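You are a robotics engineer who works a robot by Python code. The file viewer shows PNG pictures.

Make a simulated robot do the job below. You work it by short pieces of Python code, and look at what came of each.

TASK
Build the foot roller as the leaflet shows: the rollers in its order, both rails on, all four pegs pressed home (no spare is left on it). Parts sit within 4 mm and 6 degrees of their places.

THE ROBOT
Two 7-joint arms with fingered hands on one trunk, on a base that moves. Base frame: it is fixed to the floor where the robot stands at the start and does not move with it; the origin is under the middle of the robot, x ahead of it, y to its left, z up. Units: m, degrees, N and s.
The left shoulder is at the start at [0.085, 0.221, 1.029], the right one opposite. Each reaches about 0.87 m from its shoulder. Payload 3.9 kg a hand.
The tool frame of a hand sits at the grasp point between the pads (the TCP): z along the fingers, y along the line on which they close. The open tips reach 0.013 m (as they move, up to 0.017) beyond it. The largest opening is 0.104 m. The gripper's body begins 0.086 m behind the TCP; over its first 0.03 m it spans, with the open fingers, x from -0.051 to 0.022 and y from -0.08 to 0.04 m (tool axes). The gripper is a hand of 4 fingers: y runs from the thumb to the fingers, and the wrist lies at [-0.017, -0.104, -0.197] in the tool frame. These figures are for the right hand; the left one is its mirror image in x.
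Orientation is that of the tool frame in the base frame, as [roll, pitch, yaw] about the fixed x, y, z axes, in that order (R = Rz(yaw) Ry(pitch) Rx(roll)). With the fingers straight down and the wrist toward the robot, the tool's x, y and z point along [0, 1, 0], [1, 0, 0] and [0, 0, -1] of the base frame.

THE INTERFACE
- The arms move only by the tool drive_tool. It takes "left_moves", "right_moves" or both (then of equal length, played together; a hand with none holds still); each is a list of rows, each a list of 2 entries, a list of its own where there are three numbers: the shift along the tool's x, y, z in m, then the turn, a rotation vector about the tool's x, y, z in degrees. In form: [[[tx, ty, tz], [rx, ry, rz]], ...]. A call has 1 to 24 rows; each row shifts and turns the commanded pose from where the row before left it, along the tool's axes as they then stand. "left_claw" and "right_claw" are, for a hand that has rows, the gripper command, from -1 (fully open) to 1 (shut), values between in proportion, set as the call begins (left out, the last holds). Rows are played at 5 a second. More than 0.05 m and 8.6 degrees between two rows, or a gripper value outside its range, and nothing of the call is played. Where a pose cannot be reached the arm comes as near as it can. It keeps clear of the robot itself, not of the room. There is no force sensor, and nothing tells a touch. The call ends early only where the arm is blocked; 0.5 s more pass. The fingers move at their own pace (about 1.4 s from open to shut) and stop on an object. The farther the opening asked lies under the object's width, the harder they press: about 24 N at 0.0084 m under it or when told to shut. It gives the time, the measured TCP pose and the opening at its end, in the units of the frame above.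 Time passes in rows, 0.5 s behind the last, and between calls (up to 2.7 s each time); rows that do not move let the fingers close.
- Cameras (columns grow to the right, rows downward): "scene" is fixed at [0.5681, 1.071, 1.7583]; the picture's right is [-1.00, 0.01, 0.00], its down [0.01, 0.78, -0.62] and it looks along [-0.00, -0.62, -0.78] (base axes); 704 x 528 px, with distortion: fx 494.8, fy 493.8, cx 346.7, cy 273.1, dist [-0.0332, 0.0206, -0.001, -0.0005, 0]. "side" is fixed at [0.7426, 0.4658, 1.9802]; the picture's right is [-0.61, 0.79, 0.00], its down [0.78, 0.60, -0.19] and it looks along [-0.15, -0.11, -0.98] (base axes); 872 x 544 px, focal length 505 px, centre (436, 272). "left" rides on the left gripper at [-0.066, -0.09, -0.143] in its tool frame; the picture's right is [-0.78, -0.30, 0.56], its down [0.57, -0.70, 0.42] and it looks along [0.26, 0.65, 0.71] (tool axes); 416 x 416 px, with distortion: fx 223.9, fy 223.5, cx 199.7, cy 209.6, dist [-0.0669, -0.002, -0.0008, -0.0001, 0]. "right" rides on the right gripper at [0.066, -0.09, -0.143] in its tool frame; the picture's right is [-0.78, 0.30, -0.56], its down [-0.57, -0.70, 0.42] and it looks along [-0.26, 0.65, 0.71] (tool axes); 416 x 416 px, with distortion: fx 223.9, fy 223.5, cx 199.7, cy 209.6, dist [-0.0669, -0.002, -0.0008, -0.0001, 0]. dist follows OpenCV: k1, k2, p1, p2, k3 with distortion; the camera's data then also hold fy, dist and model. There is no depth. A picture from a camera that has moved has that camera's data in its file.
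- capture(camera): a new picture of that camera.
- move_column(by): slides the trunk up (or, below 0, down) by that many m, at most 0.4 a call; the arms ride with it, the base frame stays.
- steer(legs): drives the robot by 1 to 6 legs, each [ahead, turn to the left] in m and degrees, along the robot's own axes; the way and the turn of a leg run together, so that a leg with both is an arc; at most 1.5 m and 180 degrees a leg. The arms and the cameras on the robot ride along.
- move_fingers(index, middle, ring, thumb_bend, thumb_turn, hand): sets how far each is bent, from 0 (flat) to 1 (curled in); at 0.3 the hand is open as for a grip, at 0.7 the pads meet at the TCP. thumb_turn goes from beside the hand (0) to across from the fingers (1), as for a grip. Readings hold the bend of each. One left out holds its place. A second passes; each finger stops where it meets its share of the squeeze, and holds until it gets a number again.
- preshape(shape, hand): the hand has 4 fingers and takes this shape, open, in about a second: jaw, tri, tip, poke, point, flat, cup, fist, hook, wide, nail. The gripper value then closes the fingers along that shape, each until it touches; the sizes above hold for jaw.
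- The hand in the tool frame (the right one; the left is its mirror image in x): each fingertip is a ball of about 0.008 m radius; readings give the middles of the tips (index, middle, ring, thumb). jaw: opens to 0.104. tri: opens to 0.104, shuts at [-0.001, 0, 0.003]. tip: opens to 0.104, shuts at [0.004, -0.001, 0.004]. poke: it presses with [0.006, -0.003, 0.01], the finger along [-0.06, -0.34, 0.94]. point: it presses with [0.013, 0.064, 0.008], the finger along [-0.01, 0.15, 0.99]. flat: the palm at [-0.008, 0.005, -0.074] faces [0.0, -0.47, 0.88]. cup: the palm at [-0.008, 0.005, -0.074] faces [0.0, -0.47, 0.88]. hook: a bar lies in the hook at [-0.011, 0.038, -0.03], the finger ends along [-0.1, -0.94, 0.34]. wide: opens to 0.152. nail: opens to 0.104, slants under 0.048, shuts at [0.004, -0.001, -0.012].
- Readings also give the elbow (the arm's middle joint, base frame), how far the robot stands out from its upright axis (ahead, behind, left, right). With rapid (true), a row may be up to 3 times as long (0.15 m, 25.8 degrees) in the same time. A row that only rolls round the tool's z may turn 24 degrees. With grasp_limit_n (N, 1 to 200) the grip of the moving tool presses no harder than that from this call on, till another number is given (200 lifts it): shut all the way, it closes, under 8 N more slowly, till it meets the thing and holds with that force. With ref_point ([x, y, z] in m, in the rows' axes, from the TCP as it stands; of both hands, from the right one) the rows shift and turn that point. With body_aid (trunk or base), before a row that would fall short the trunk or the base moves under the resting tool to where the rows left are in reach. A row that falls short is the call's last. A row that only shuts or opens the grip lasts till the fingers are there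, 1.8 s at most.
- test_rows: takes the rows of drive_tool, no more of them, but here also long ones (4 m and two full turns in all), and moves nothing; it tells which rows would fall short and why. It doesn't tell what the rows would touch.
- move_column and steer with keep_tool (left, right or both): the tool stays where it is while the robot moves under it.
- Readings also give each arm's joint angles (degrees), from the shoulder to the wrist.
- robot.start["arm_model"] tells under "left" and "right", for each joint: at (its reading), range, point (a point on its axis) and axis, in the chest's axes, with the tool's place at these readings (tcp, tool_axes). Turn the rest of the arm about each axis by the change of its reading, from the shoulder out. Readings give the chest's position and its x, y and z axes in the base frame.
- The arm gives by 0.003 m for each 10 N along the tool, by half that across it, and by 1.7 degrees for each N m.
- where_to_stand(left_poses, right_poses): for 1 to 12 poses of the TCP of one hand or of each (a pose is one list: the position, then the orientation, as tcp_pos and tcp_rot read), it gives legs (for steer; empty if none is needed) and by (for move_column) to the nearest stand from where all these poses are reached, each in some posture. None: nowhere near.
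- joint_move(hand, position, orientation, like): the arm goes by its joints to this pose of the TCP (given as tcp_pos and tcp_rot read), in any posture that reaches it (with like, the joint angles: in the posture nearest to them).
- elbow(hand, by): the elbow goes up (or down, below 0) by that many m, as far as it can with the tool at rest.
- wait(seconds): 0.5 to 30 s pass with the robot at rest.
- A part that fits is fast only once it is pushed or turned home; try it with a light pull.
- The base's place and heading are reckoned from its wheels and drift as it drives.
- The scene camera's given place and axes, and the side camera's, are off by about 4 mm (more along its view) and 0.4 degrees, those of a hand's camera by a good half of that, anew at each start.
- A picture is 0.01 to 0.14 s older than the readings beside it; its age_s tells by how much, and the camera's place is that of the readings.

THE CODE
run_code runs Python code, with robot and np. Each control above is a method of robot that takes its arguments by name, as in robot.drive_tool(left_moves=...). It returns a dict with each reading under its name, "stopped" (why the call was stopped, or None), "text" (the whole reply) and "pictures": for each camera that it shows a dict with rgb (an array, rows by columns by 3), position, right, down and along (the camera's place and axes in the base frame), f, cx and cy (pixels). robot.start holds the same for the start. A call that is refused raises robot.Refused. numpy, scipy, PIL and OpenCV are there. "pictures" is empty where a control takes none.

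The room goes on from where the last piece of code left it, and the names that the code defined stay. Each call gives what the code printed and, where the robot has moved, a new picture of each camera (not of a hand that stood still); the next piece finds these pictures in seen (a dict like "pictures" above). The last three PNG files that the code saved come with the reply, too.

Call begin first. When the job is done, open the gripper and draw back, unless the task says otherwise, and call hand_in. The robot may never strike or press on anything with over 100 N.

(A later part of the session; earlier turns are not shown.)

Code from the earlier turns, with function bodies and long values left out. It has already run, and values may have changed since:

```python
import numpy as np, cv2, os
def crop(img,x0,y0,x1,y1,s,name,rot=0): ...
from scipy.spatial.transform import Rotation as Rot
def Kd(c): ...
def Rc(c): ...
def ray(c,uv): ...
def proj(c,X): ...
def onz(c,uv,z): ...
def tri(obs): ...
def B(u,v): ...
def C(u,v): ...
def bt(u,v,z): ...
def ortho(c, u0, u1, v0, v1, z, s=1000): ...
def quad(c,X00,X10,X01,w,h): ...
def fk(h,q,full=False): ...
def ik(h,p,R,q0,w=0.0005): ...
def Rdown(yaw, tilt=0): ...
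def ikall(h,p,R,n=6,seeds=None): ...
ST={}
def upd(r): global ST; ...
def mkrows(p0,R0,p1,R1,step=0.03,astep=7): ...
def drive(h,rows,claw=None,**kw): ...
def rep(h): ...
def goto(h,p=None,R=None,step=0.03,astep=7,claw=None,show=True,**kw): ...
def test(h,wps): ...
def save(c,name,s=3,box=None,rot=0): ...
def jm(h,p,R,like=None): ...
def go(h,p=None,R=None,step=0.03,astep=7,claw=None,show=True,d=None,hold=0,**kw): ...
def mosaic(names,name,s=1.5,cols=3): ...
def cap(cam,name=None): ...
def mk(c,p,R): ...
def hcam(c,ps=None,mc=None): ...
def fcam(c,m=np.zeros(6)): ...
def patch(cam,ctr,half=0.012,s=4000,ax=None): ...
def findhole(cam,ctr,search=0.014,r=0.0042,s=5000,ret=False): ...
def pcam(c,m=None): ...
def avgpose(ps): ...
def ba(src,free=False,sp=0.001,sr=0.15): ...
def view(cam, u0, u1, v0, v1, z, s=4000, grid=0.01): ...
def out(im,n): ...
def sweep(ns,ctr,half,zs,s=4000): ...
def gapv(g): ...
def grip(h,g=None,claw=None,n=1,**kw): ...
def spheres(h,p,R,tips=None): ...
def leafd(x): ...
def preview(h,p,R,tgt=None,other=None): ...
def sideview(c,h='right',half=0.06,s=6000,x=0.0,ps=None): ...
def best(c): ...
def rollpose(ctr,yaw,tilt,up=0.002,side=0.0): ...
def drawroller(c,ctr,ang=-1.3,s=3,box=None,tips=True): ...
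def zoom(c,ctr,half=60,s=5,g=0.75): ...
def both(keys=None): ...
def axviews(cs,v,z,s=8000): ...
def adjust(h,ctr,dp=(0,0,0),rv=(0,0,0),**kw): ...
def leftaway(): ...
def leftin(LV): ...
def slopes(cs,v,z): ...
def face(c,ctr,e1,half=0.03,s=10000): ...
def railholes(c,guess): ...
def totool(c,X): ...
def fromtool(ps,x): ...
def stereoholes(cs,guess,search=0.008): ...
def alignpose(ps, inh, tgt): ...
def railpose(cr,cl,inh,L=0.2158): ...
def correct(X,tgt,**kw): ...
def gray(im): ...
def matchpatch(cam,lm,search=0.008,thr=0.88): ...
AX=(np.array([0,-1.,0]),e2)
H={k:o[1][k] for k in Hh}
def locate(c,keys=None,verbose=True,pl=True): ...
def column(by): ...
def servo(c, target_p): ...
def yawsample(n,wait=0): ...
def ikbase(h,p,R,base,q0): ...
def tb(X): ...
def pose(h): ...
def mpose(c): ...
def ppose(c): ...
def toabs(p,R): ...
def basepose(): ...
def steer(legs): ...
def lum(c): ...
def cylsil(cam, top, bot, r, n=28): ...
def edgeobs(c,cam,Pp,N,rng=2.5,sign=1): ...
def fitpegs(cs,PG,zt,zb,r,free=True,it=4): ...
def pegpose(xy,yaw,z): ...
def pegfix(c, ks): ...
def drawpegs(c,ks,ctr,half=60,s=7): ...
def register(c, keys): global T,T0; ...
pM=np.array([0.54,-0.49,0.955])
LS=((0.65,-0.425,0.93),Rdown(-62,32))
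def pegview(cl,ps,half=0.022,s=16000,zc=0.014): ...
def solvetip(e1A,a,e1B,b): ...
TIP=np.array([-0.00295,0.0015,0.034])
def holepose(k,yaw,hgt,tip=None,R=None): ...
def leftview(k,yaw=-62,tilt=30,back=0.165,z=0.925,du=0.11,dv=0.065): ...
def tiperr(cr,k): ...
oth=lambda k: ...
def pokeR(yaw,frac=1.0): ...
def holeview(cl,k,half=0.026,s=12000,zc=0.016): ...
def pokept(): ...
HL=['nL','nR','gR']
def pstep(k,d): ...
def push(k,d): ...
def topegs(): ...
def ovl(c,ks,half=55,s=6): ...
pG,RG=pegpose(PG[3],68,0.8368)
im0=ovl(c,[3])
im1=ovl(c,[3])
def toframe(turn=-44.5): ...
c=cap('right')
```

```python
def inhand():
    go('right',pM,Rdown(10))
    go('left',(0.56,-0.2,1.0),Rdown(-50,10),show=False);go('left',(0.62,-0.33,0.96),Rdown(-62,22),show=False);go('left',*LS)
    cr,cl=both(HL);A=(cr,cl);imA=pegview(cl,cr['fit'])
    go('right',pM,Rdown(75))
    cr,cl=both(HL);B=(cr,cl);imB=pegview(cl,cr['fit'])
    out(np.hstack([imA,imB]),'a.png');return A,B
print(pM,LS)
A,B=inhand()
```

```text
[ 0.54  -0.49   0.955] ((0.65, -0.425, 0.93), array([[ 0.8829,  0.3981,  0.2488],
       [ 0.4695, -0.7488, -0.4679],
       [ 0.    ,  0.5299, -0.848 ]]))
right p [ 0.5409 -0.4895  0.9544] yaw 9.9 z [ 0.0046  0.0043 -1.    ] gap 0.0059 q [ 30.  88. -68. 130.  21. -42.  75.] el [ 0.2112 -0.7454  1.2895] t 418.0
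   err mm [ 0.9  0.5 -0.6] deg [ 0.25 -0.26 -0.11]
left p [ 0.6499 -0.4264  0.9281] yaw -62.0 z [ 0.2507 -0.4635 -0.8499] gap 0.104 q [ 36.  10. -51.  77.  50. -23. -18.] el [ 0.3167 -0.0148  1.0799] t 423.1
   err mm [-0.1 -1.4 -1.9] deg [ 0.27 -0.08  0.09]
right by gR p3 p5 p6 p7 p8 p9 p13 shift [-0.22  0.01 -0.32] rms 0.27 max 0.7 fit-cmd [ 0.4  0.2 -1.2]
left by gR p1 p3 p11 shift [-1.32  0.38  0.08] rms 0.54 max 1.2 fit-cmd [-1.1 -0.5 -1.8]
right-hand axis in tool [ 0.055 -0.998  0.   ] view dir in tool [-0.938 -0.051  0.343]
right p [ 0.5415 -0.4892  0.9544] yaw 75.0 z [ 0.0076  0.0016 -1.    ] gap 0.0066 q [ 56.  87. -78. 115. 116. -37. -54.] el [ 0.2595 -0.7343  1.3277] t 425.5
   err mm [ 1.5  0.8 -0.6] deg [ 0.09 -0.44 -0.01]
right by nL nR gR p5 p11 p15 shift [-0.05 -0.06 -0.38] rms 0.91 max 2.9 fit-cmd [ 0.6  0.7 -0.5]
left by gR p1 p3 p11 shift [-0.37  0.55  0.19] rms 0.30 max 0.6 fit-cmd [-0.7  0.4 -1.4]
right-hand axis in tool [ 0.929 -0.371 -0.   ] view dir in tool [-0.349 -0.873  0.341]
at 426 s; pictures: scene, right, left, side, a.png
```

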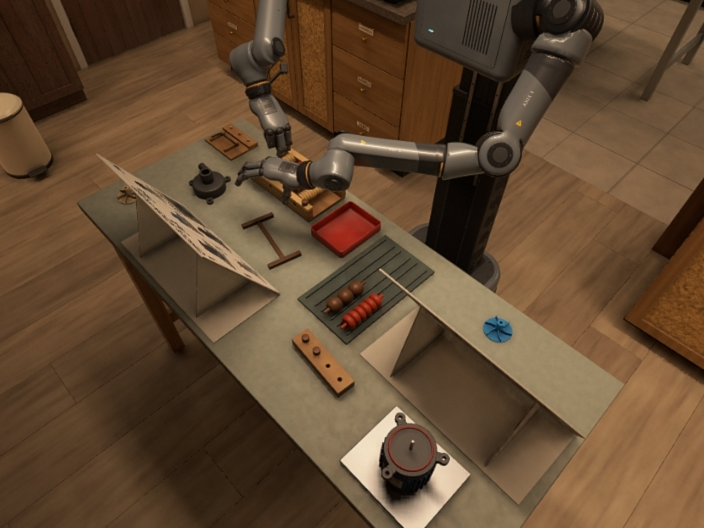

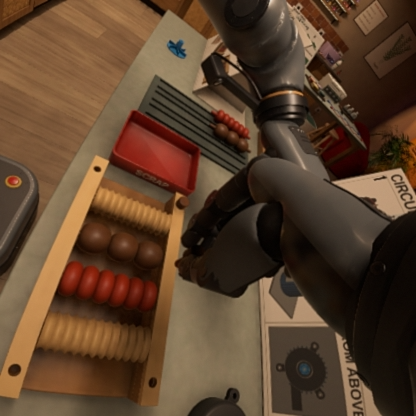

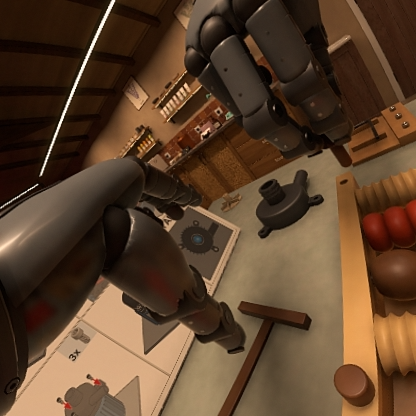

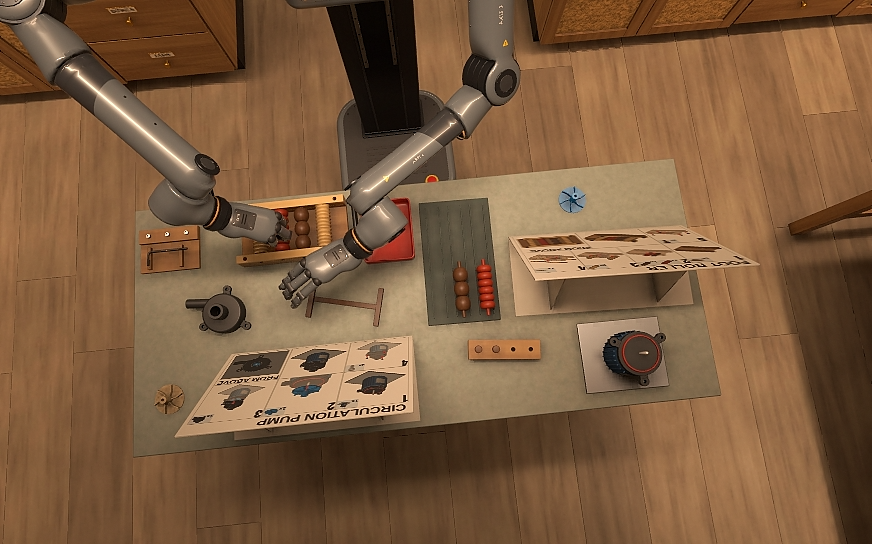

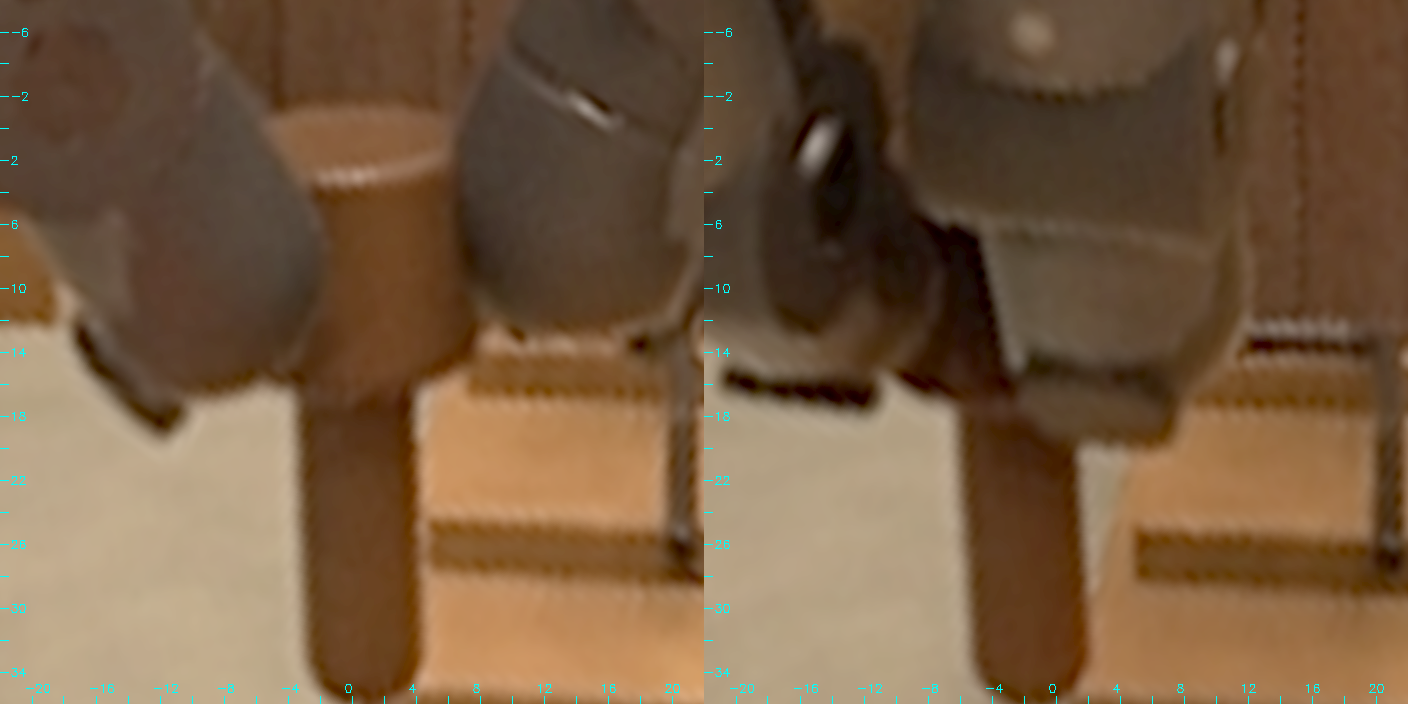

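```python
def e1of(cc):
    cr,cl=cc;cam=hcam(cl);p,R=cr['fit'];w=p+R@np.array([0,0,0.014])-cam['position'];e1=np.cross(R[:,2],w);return e1/np.linalg.norm(e1)@R
def setpeg(A,B,a,b,L):
    # a,b: [(z mm, px centre),(z mm, px centre)] in each half picture
    global TIP,AX
    def ln(q):
        (z0,x0),(z1,x1)=q;s=(x1-x0)/16/(z1-z0);return s,((x1-351.5)/16+s*(L-z1))/1000
    sa,ta=ln(a);sb,tb=ln(b)
    TIP=np.r_[solvetip(e1of(A),ta,e1of(B),tb),L/1000];AX=np.r_[solvetip(e1of(A),sa,e1of(B),sb),1];AX/=np.linalg.norm(AX);print('TIP',TIP*1000,'AX',AX,np.degrees(np.arccos(AX[2])))
def Rpeg(yaw):
    ax=np.cross(AX,[0,0,1.]);n=np.linalg.norm(ax);return Rdown(yaw)@Rot.from_rotvec(ax/n*np.arcsin(n)).as_matrix()
setpeg(A,B,[(18,356),(32,364)],[(20,314),(32,325.5)],35)
print(Rpeg(10)@AX)
pI,RI=holepose('gR',10,0.003,R=Rpeg(10))
LV2=(H['gR']*[1,1,0]+[0.10,0.075,0.915],Rdown(-72,30))
preview('left',*LV2,H['gR'],other=(pI,RI))
test('left',[LV2]);test('right',[(pI+[0,0,0.03],RI),(pI-[0,0,0.035],RI)])
stereoholes([A[0],A[1],B[0],B[1]],[H[k] for k in HL],0.004);print([H[k] for k in HL])
```

```text
TIP [-1.9548 -0.997  35.    ] AX [ 0.0512 -0.0329  0.9981] 3.490699316352119
[-0.  0. -1.]
cam [ 0.56  -0.397  0.992] lowest 0.874 leaf 0.108 otherhand 0.044 px [[345.0, 208.0]] dist 0.240
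every row is in reach
left fingertips at the last pose, as now bent (base frame): [[0.88, 0.05, 0.944], [0.892, 0.07, 0.944], [0.902, 0.092, 0.948], [0.794, 0.111, 0.887]]
every row is in reach
right fingertips at the last pose, as now bent (base frame): [[0.815, -0.025, 0.849], [0.832, -0.034, 0.849], [0.834, -0.057, 0.918], [0.809, -0.048, 0.85]]
  mono [ 0.4457 -0.3751  0.8507]
  mono [ 0.4465 -0.5919  0.8507]
  stereo [ 0.5684 -0.5911  0.8507] [0.03 0.02 0.04 0.01]
[array([ 0.4458, -0.3752,  0.8507]), array([ 0.4464, -0.5919,  0.8507]), array([ 0.5684, -0.591 ,  0.8507])]
at 426 s; pictures: scene, side
```

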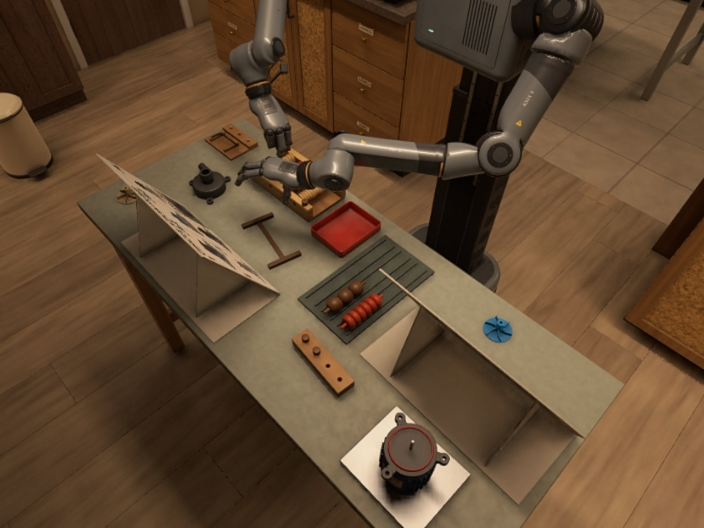

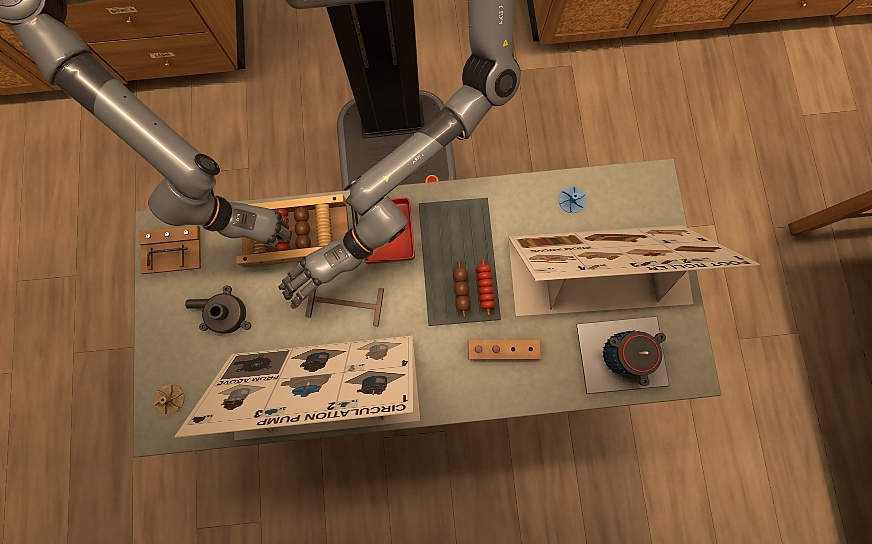

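```python
def oth(k): return [q for q in HL if q!=k]
go('right',pI+[0,0,0.03],RI)
go('left',*LV2)
cr,cl=both(HL);print(tiperr(cr,'gR'))
go('right',servo(cr,pI+[0,0,0.001]),step=0.008,hold=1)
cr,cl=both(oth('gR'));print(tiperr(cr,'gR'))
out(np.hstack([holeview(cl,'gR'),zoom(cr,H['gR'],39,8)]),'a.png')
```

```text
right p [ 0.5699 -0.5877  0.9187] yaw 10.1 z [ 0.0472 -0.0466 -0.9978] gap 0.0066 q [ 24.  90. -65. 116.  19. -27.  70.] el [ 0.1937 -0.7535  1.2937] t 428.1
   err mm [ 2.4 -0.3  0.1] deg [-0.11 -0.34  0.05]
left p [ 0.6685 -0.5154  0.9154] yaw -72.1 z [ 0.1522 -0.4763 -0.866 ] gap 0.104 q [ 59. -10. -45.  34.  98. -28. -66.] el [ 0.3676 -0.1327  1.1669] t 429.5
   err mm [0.1 0.7 0.4] deg [-0.03  0.1  -0.11]
right by nR gR p8 p9 p15 shift [ 0.02 -1.01 -0.19] rms 0.30 max 0.7 fit-cmd [ 1.  -0.9 -0.6]
left by gR p4 shift [-0.83 -0.87 -0.05] rms 0.11 max 0.2 fit-cmd [-0.3 -0.9  0.3]
[ 1.1443 -0.9857 32.4085]
right p [ 0.5681 -0.5862  0.8894] yaw 10.2 z [ 0.0435 -0.0454 -0.998 ] gap 0.0065 q [ 21.  85. -64. 112.  14. -27.  71.] el [ 0.1967 -0.7471  1.2661] t 430.6
   err mm [ 1.5  0.3 -0.8] deg [-0.04 -0.12  0.14]
right by p4 p8 p9 p11 p12 p15 shift [-0.24 -0.12  0.14] rms 0.53 max 1.1 fit-cmd [ 0.7 -0.3 -0.4]
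left by p4 shift [0.07 0.22 0.1 ] rms 0.05 max 0.1 fit-cmd [ 0.3 -0.1 -0.4]
[-0.2685  0.5251  4.1813]
at 431 s; pictures: scene, right, left, side, a.png
```

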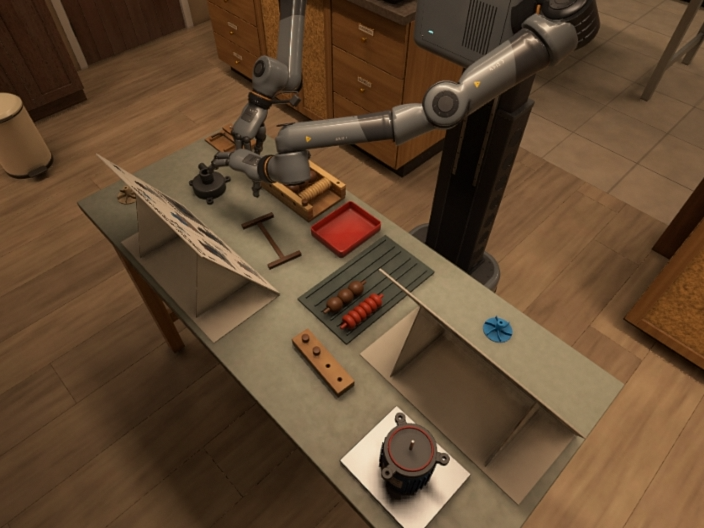

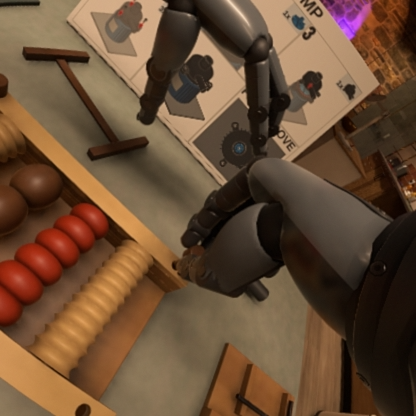

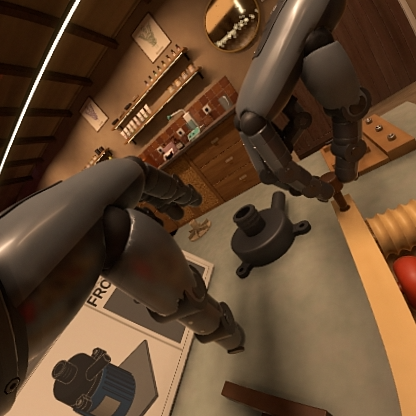

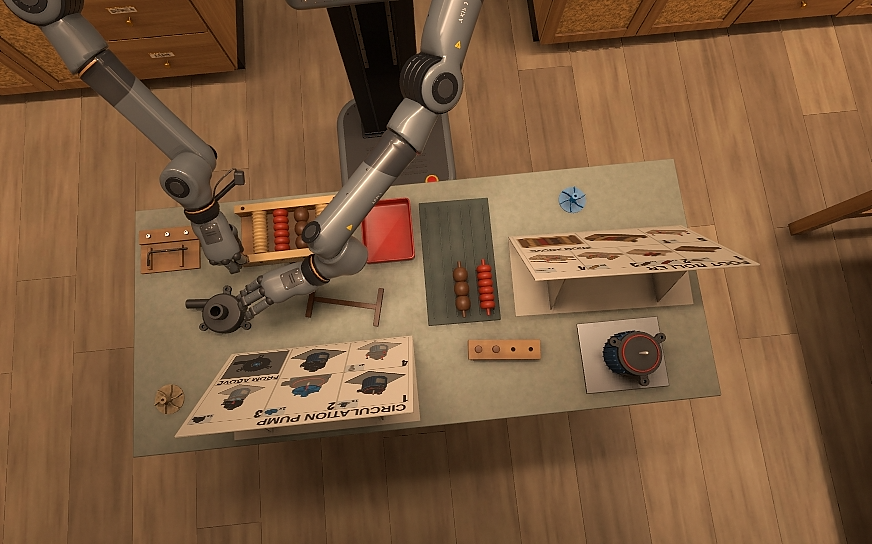

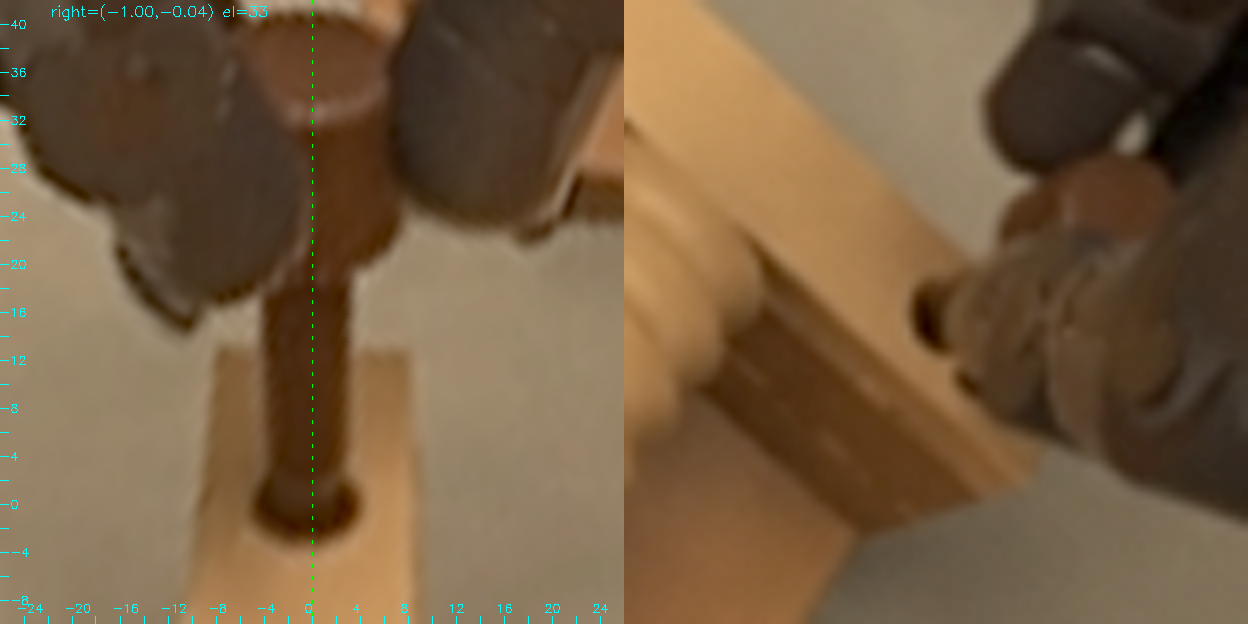

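```python
HLs=HL;HL=oth('gR')
im0,cr,cl=push('gR',(-0.0002,-0.0004,-0.005))
im1,cr,cl=push('gR',(0,0,-0.006))
out(np.hstack([im0,im1]),'a.png')
```

```text
right p [ 0.5685 -0.5867  0.884 ] yaw 10.2 z [ 0.0455 -0.0468 -0.9979] gap 0.0071 q [ 20.  84. -64. 111.  13. -26.  72.] el [ 0.1981 -0.7474  1.2651] t 431.8
   err mm [ 2.1  0.2 -1.2] deg [-0.12 -0.24  0.15]
right by p4 p8 p9 p11 p12 p15 shift [-0.4   0.25 -0.15] rms 0.41 max 0.9 fit-cmd [ 0.9 -0.1 -1.1]
left by p4 shift [0.09 0.24 0.13] rms 0.05 max 0.1 fit-cmd [ 0.3 -0.1 -0.3]
[-0.2  0.3 -1.5] [[7.9, 9.1, 3.9], [-10.8, 10.8, 3.8], [-29.7, -3.8, -64.0], [0.4, -13.0, 2.6]]
right p [ 0.5674 -0.5868  0.879 ] yaw 10.2 z [ 0.0455 -0.0468 -0.9979] gap 0.0071 q [ 20.  84. -64. 110.  13. -26.  72.] el [ 0.1946 -0.7469  1.2621] t 433.1
   err mm [ 1.   0.1 -0.2] deg [-0.12 -0.24  0.15]
right by p4 p8 p9 p11 p12 p15 shift [-0.29 -0.19  0.56] rms 0.42 max 0.8 fit-cmd [ 0.5 -0.   0.6]
left by p4 shift [0.11 0.31 0.18] rms 0.07 max 0.1 fit-cmd [ 0.2  0.2 -0.1]
[-0.6  0.4 -5.8] [[7.9, 9.1, 3.9], [-11.2, 11.8, 3.7], [-29.7, -3.8, -64.0], [-1.2, -13.2, 3.1]]
at 433 s; pictures: scene, right, side, a.png
```

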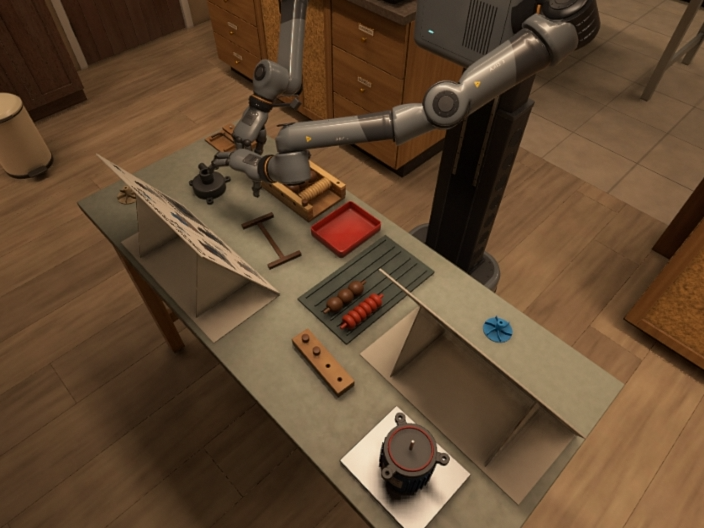

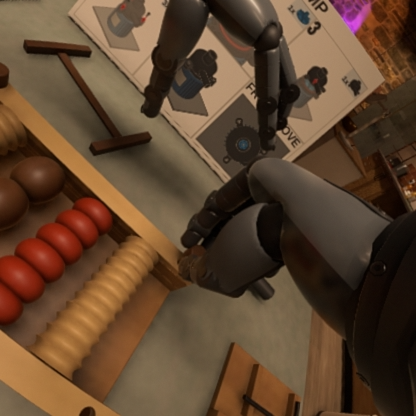

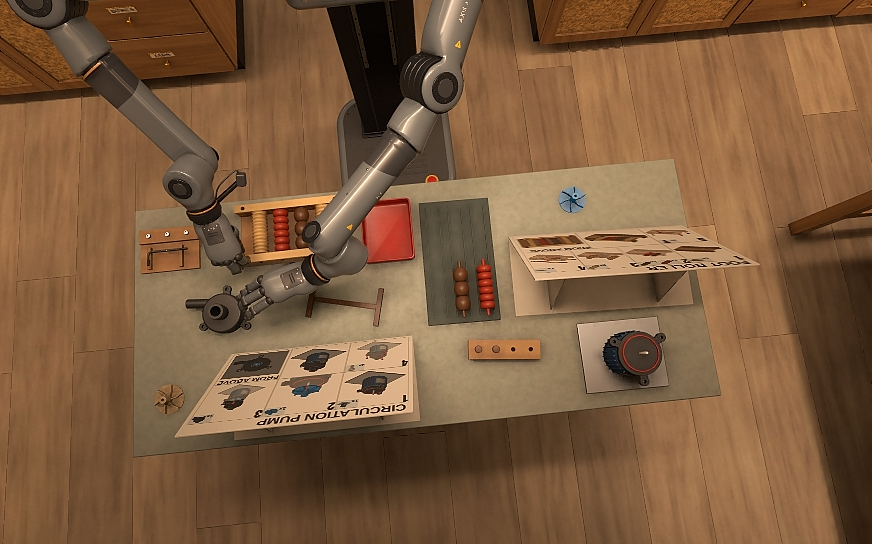

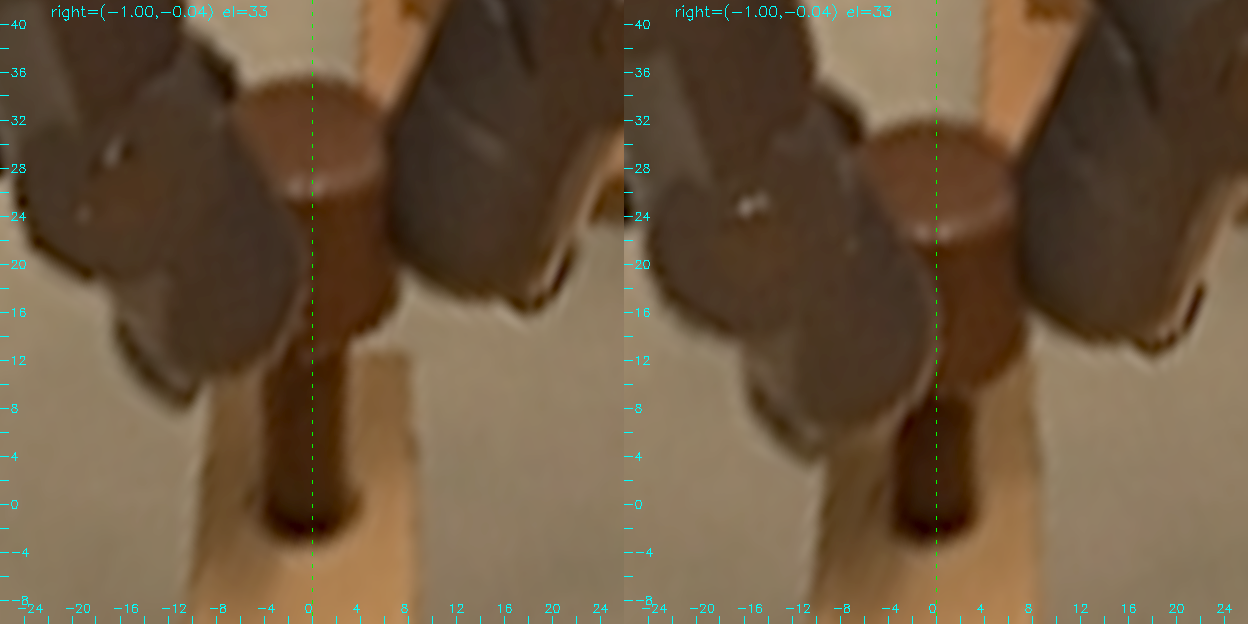

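```python
im0,cr,cl=push('gR',(0,0,-0.004))
out(np.hstack([im1,im0]),'a.png')
```

```text
right p [ 0.5682 -0.586   0.8765] yaw 10.2 z [ 0.0455 -0.0468 -0.9979] gap 0.0069 q [ 20.  83. -64. 110.  12. -26.  72.] el [ 0.1965 -0.7468  1.2561] t 434.1
   err mm [1.8 0.9 1.3] deg [-0.12 -0.24  0.15]
right by p4 p8 p9 p11 p12 p15 shift [-0.03 -0.09  0.82] rms 0.43 max 0.8 fit-cmd [1.  0.4 1.6]
left by p4 shift [0.09 0.29 0.13] rms 0.06 max 0.1 fit-cmd [ 0.1  0.1 -0.2]
[-0.1  0.8 -8.7] [[7.9, 9.1, 3.9], [-11.2, 11.8, 3.7], [-29.7, -3.8, -64.0], [-1.2, -13.2, 3.1]]
at 434 s; pictures: scene, right, side, a.png
```

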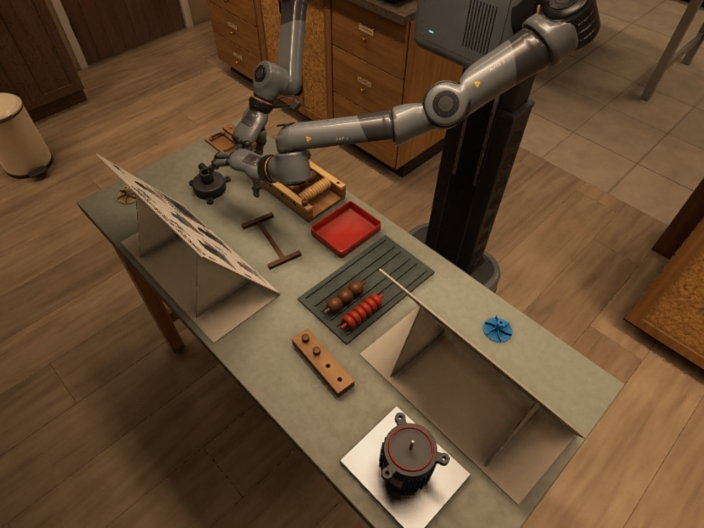

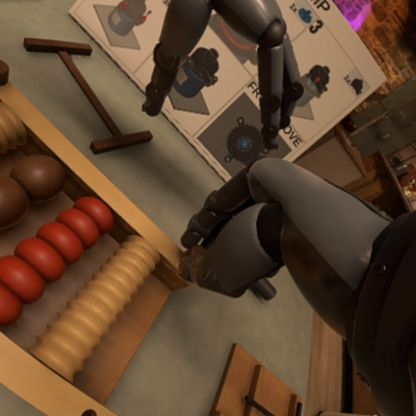

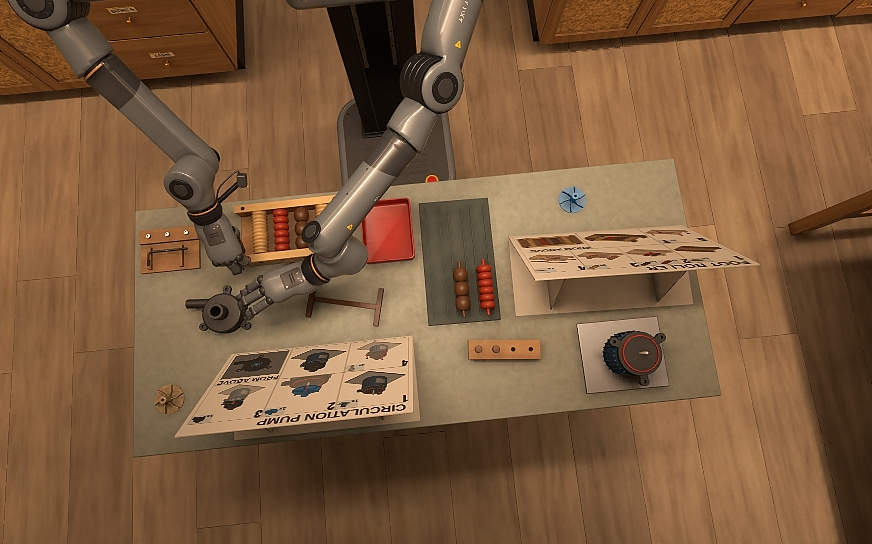

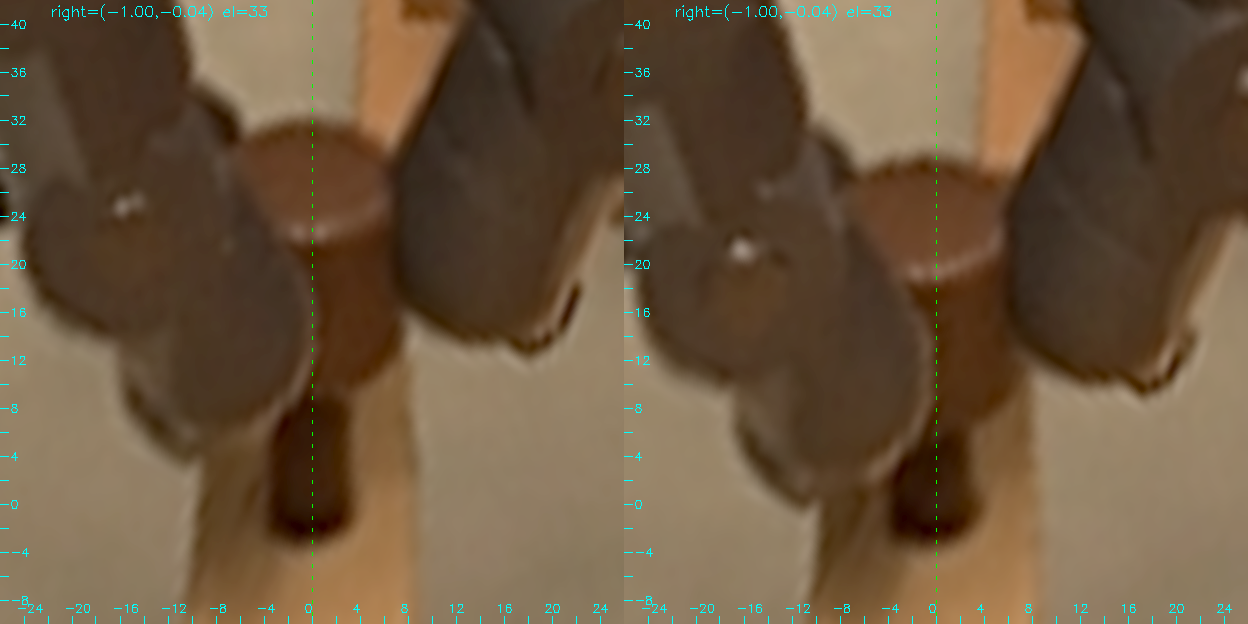

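```python
go('right',d=(-0.0007,-0.0005,0),show=False)
grip('right',claw=1,n=2,grasp_limit_n=200)
im0,cr,cl=push('gR',(0,0,-0.004))
im1,cr,cl=push('gR',(0,0,-0.004))
out(np.hstack([im0,im1]),'a.png')
```

```text
gap 0.0055 tips [[7.6, 8.1, 3.9], [-11.2, 11.8, 3.7], [-30.2, -5.4, -63.8], [-0.6, -12.1, 1.9]] bend [0.7, 0.67, 1.0, 0.66, 1.0]
right p [ 0.5666 -0.5874  0.8723] yaw 10.2 z [ 0.0452 -0.0451 -0.998 ] gap 0.0054 q [ 19.  83. -64. 109.  12. -26.  72.] el [ 0.1982 -0.7457  1.2523] t 436.4
   err mm [ 0.9 -0.   1.1] deg [-0.03 -0.22  0.15]
right by p4 p8 p9 p11 p12 p15 shift [ 0.16 -0.1   1.2 ] rms 0.52 max 0.9 fit-cmd [0.9 0.1 1.8]
left by p4 shift [0.13 0.5  0.14] rms 0.09 max 0.1 fit-cmd [-0.3  0.2  0.1]
[ -0.8  -0.  -12.6] [[7.6, 8.1, 3.9], [-11.2, 11.8, 3.7], [-30.5, -4.3, -64.9], [-0.6, -12.1, 1.9]]
right p [ 0.5677 -0.5866  0.8704] yaw 10.1 z [ 0.0495 -0.0497 -0.9975] gap 0.0054 q [ 19.  82. -64. 109.  11. -26.  72.] el [ 0.1967 -0.7443  1.2493] t 437.3
   err mm [2.  0.8 3.2] deg [-0.29 -0.47  0.06]
right by p4 p8 p9 p11 p12 p15 shift [-0.01 -0.15  1.96] rms 0.51 max 1.1 fit-cmd [1.1 0.7 4.1]
left by p4 shift [0.17 0.5  0.25] rms 0.10 max 0.1 fit-cmd [-0.6  0.3  0.5]
[ -0.5   0.5 -14.2] [[7.6, 8.1, 3.9], [-11.2, 11.8, 3.7], [-30.5, -4.3, -64.9], [-0.6, -12.1, 1.9]]
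at 437 s; pictures: scene, right, side, a.png
```

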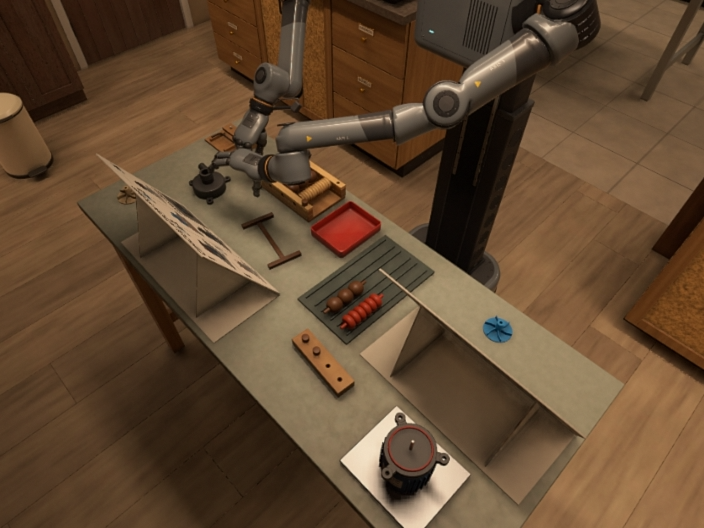

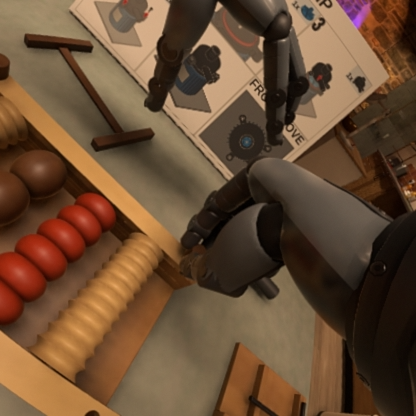

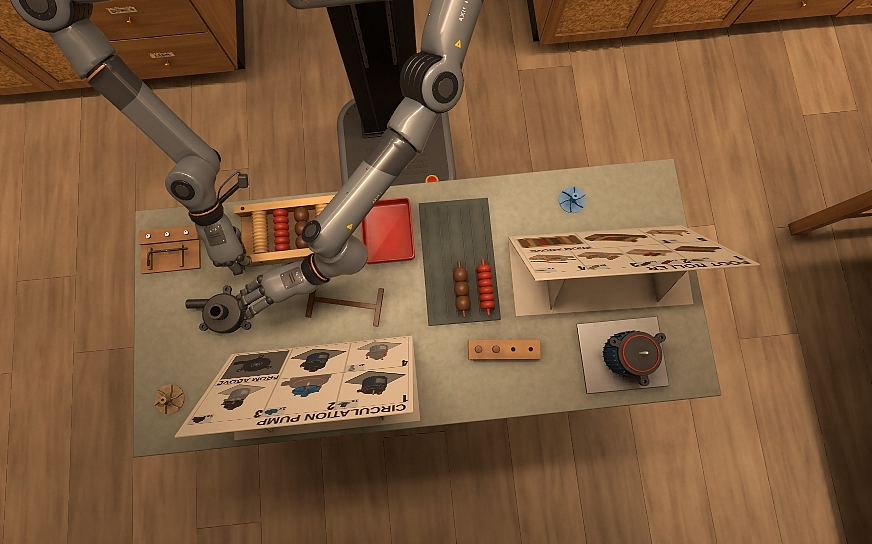

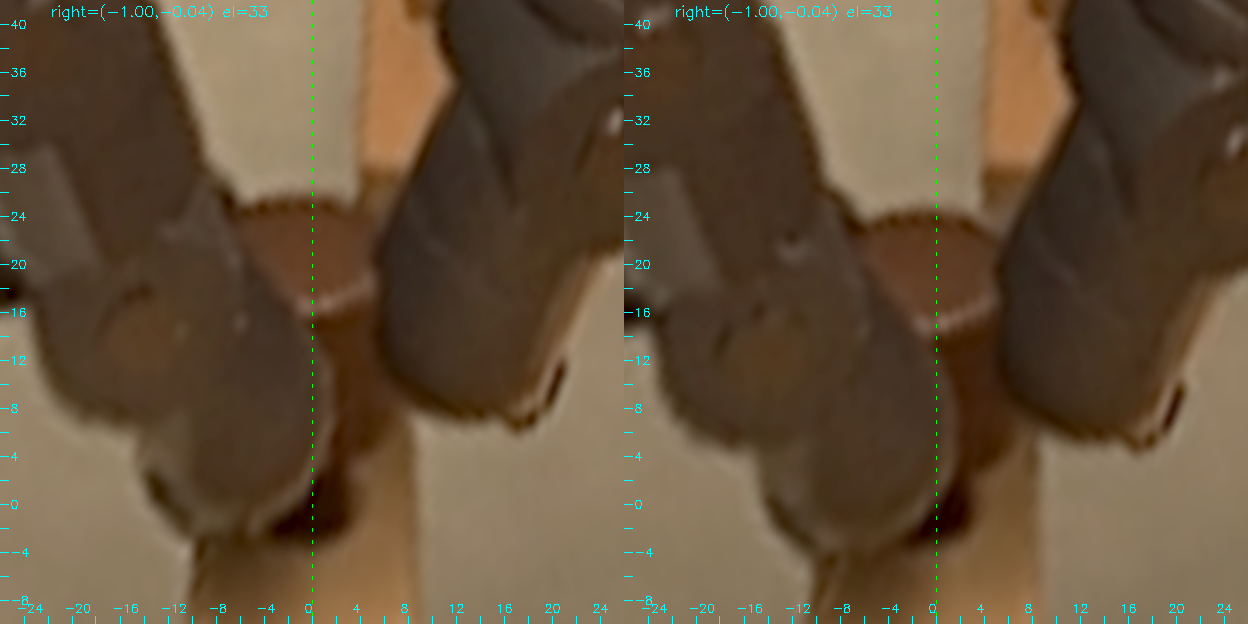

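```python
im0,cr,cl=push('gR',(-0.0007,-0.0003,-0.005))
im1,cr,cl=push('gR',(0,0,-0.004))
out(np.hstack([im0,im1]),'a.png')
```

```text
right p [ 0.5667 -0.5868  0.8689] yaw 10.1 z [ 0.0529 -0.0491 -0.9974] gap 0.0054 q [ 20.  82. -66. 108.  10. -25.  74.] el [ 0.1978 -0.7463  1.252 ] t 438.4
   err mm [1.7 0.9 6.7] deg [-0.25 -0.67  0.07]
right by p4 p8 p9 p11 p12 p15 shift [0.45 0.28 3.16] rms 0.48 max 1.0 fit-cmd [1.7 1.1 7.6]
left by p4 shift [0.19 0.18 0.47] rms 0.11 max 0.1 fit-cmd [-0.   0.6  0.7]
[ -0.5   0.6 -15.7] [[6.8, 7.5, 2.9], [-11.2, 11.8, 3.7], [-30.5, -4.3, -64.9], [-0.6, -12.1, 1.9]]
right p [ 0.5675 -0.5869  0.8655] yaw 10.2 z [ 0.0513 -0.0493 -0.9975] gap 0.0054 q [ 20.  82. -65. 108.   9. -25.  74.] el [ 0.1995 -0.744   1.2505] t 439.3
   err mm [2.6 0.8 7.3] deg [-0.27 -0.57  0.17]
right by p4 p9 p11 p15 shift [0.12 0.01 2.65] rms 0.63 max 0.9 fit-cmd [1.4 0.7 7.1]
left by p4 shift [0.11 0.01 0.32] rms 0.07 max 0.1 fit-cmd [0.  0.1 0.3]
[ -0.8   0.2 -20.3] [[6.8, 7.5, 2.9], [-11.2, 11.8, 3.7], [-30.5, -4.3, -64.9], [-0.6, -12.1, 1.9]]
at 439 s; pictures: scene, right, side, a.png
```

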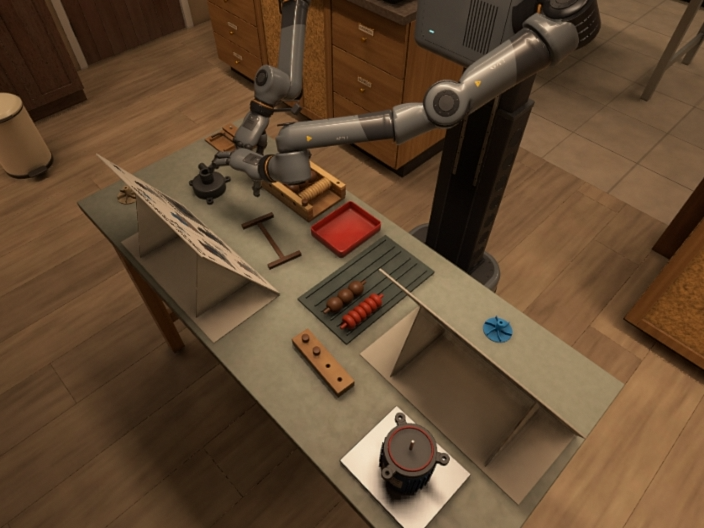

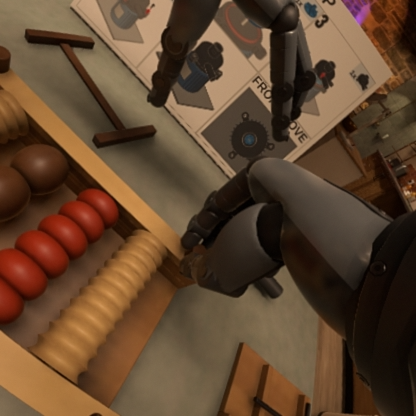

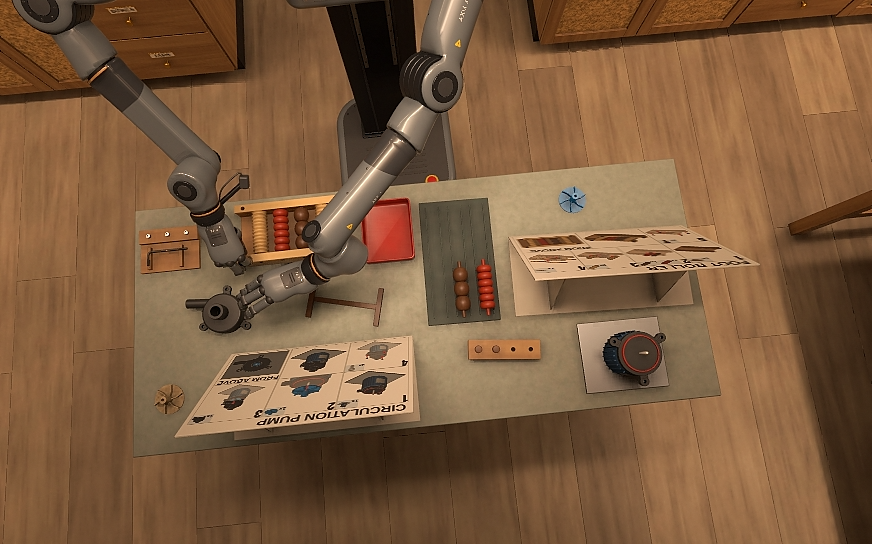

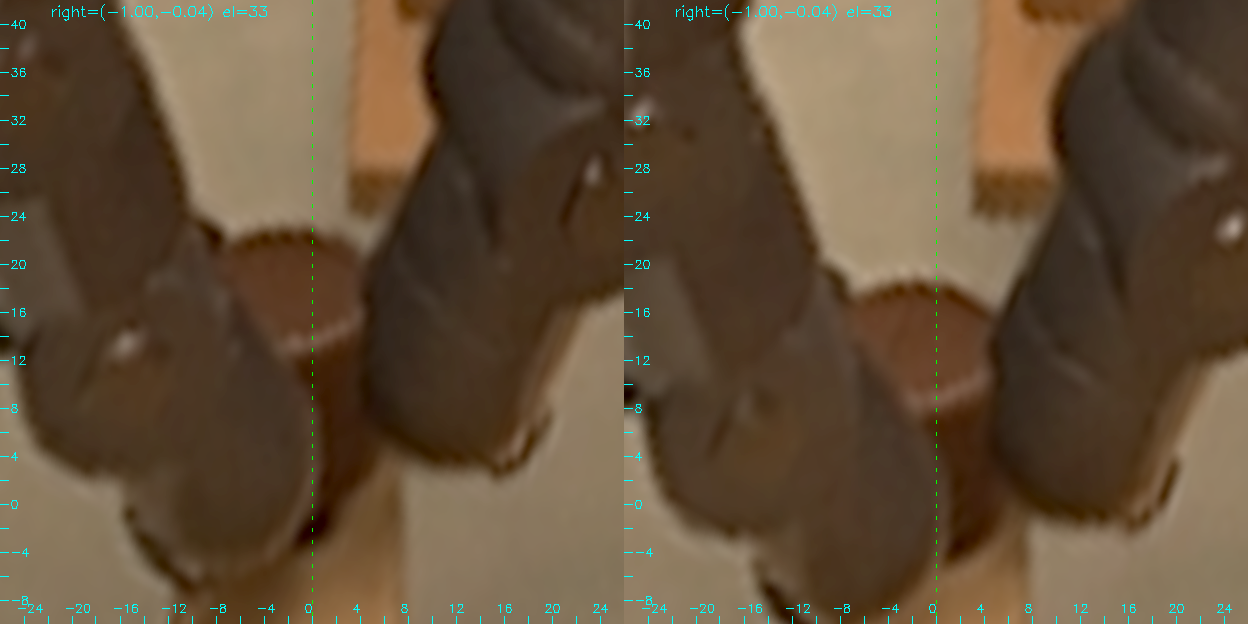

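```python
im0,cr,cl=push('gR',(0,0,-0.003))
go('right',d=(0.0008,0.0006,0.0095),step=0.003)
grip('right',0.030,n=2)
go('right',d=(0,0,0.05),step=0.01)
cr,cl=both(HL)
out(np.hstack([im0,holeview(cl,'gR')]),'a.png')
```

```text
right p [ 0.5678 -0.5867  0.8655] yaw 10.1 z [ 0.054  -0.0453 -0.9975] gap 0.0048 q [ 20.  81. -65. 107.   9. -25.  74.] el [ 0.1991 -0.7448  1.2461] t 440.0
   err mm [ 2.8  0.9 10.3] deg [-0.04 -0.73  0.08]
right by p4 p9 p11 p15 shift [-0.22  0.32  3.29] rms 0.57 max 0.9 fit-cmd [ 1.9  0.8 10.1]
left by p4 shift [0.18 0.12 0.46] rms 0.10 max 0.1 fit-cmd [-0.3  0.5  0.9]
[ -0.3   0.4 -20.3] [[6.7, 7.1, 4.6], [-11.5, 10.9, 4.5], [-30.5, -4.3, -64.9], [-0.6, -12.1, 1.9]]
right p [ 0.5684 -0.5862  0.8653] yaw 10.1 z [ 0.0437 -0.0472 -0.9979] gap 0.0046 q [ 20.  82. -66. 108.  10. -26.  73.] el [ 0.2018 -0.7449  1.2545] t 441.0
   err mm [2.7 0.9 0.6] deg [-0.14 -0.14  0.04]
gap 0.031 tips [[9.3, 22.4, 4.4], [-11.3, 23.7, 3.7], [-30.8, -6.0, -53.8], [0.5, -24.0, 1.9]] bend [0.59, 0.58, 0.95, 0.58, 1.0]
right p [ 0.5683 -0.5869  0.9141] yaw 10.1 z [ 0.0458 -0.0486 -0.9978] gap 0.031 q [ 24.  90. -66. 116.  17. -27.  71.] el [ 0.1924 -0.752   1.2894] t 444.1
   err mm [ 2.5  0.1 -0.6] deg [-0.22 -0.25  0.05]
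right by nR p2 p8 p9 p15 shift [0.1  0.6  0.19] rms 0.68 max 1.6 fit-cmd [ 1.6  0.6 -0.1]
left by p4 shift [ 0.01  0.25 -0.09] rms 0.05 max 0.1 fit-cmd [ 0.5  0.  -0.5]
at 444 s; pictures: scene, right, side, a.png
```

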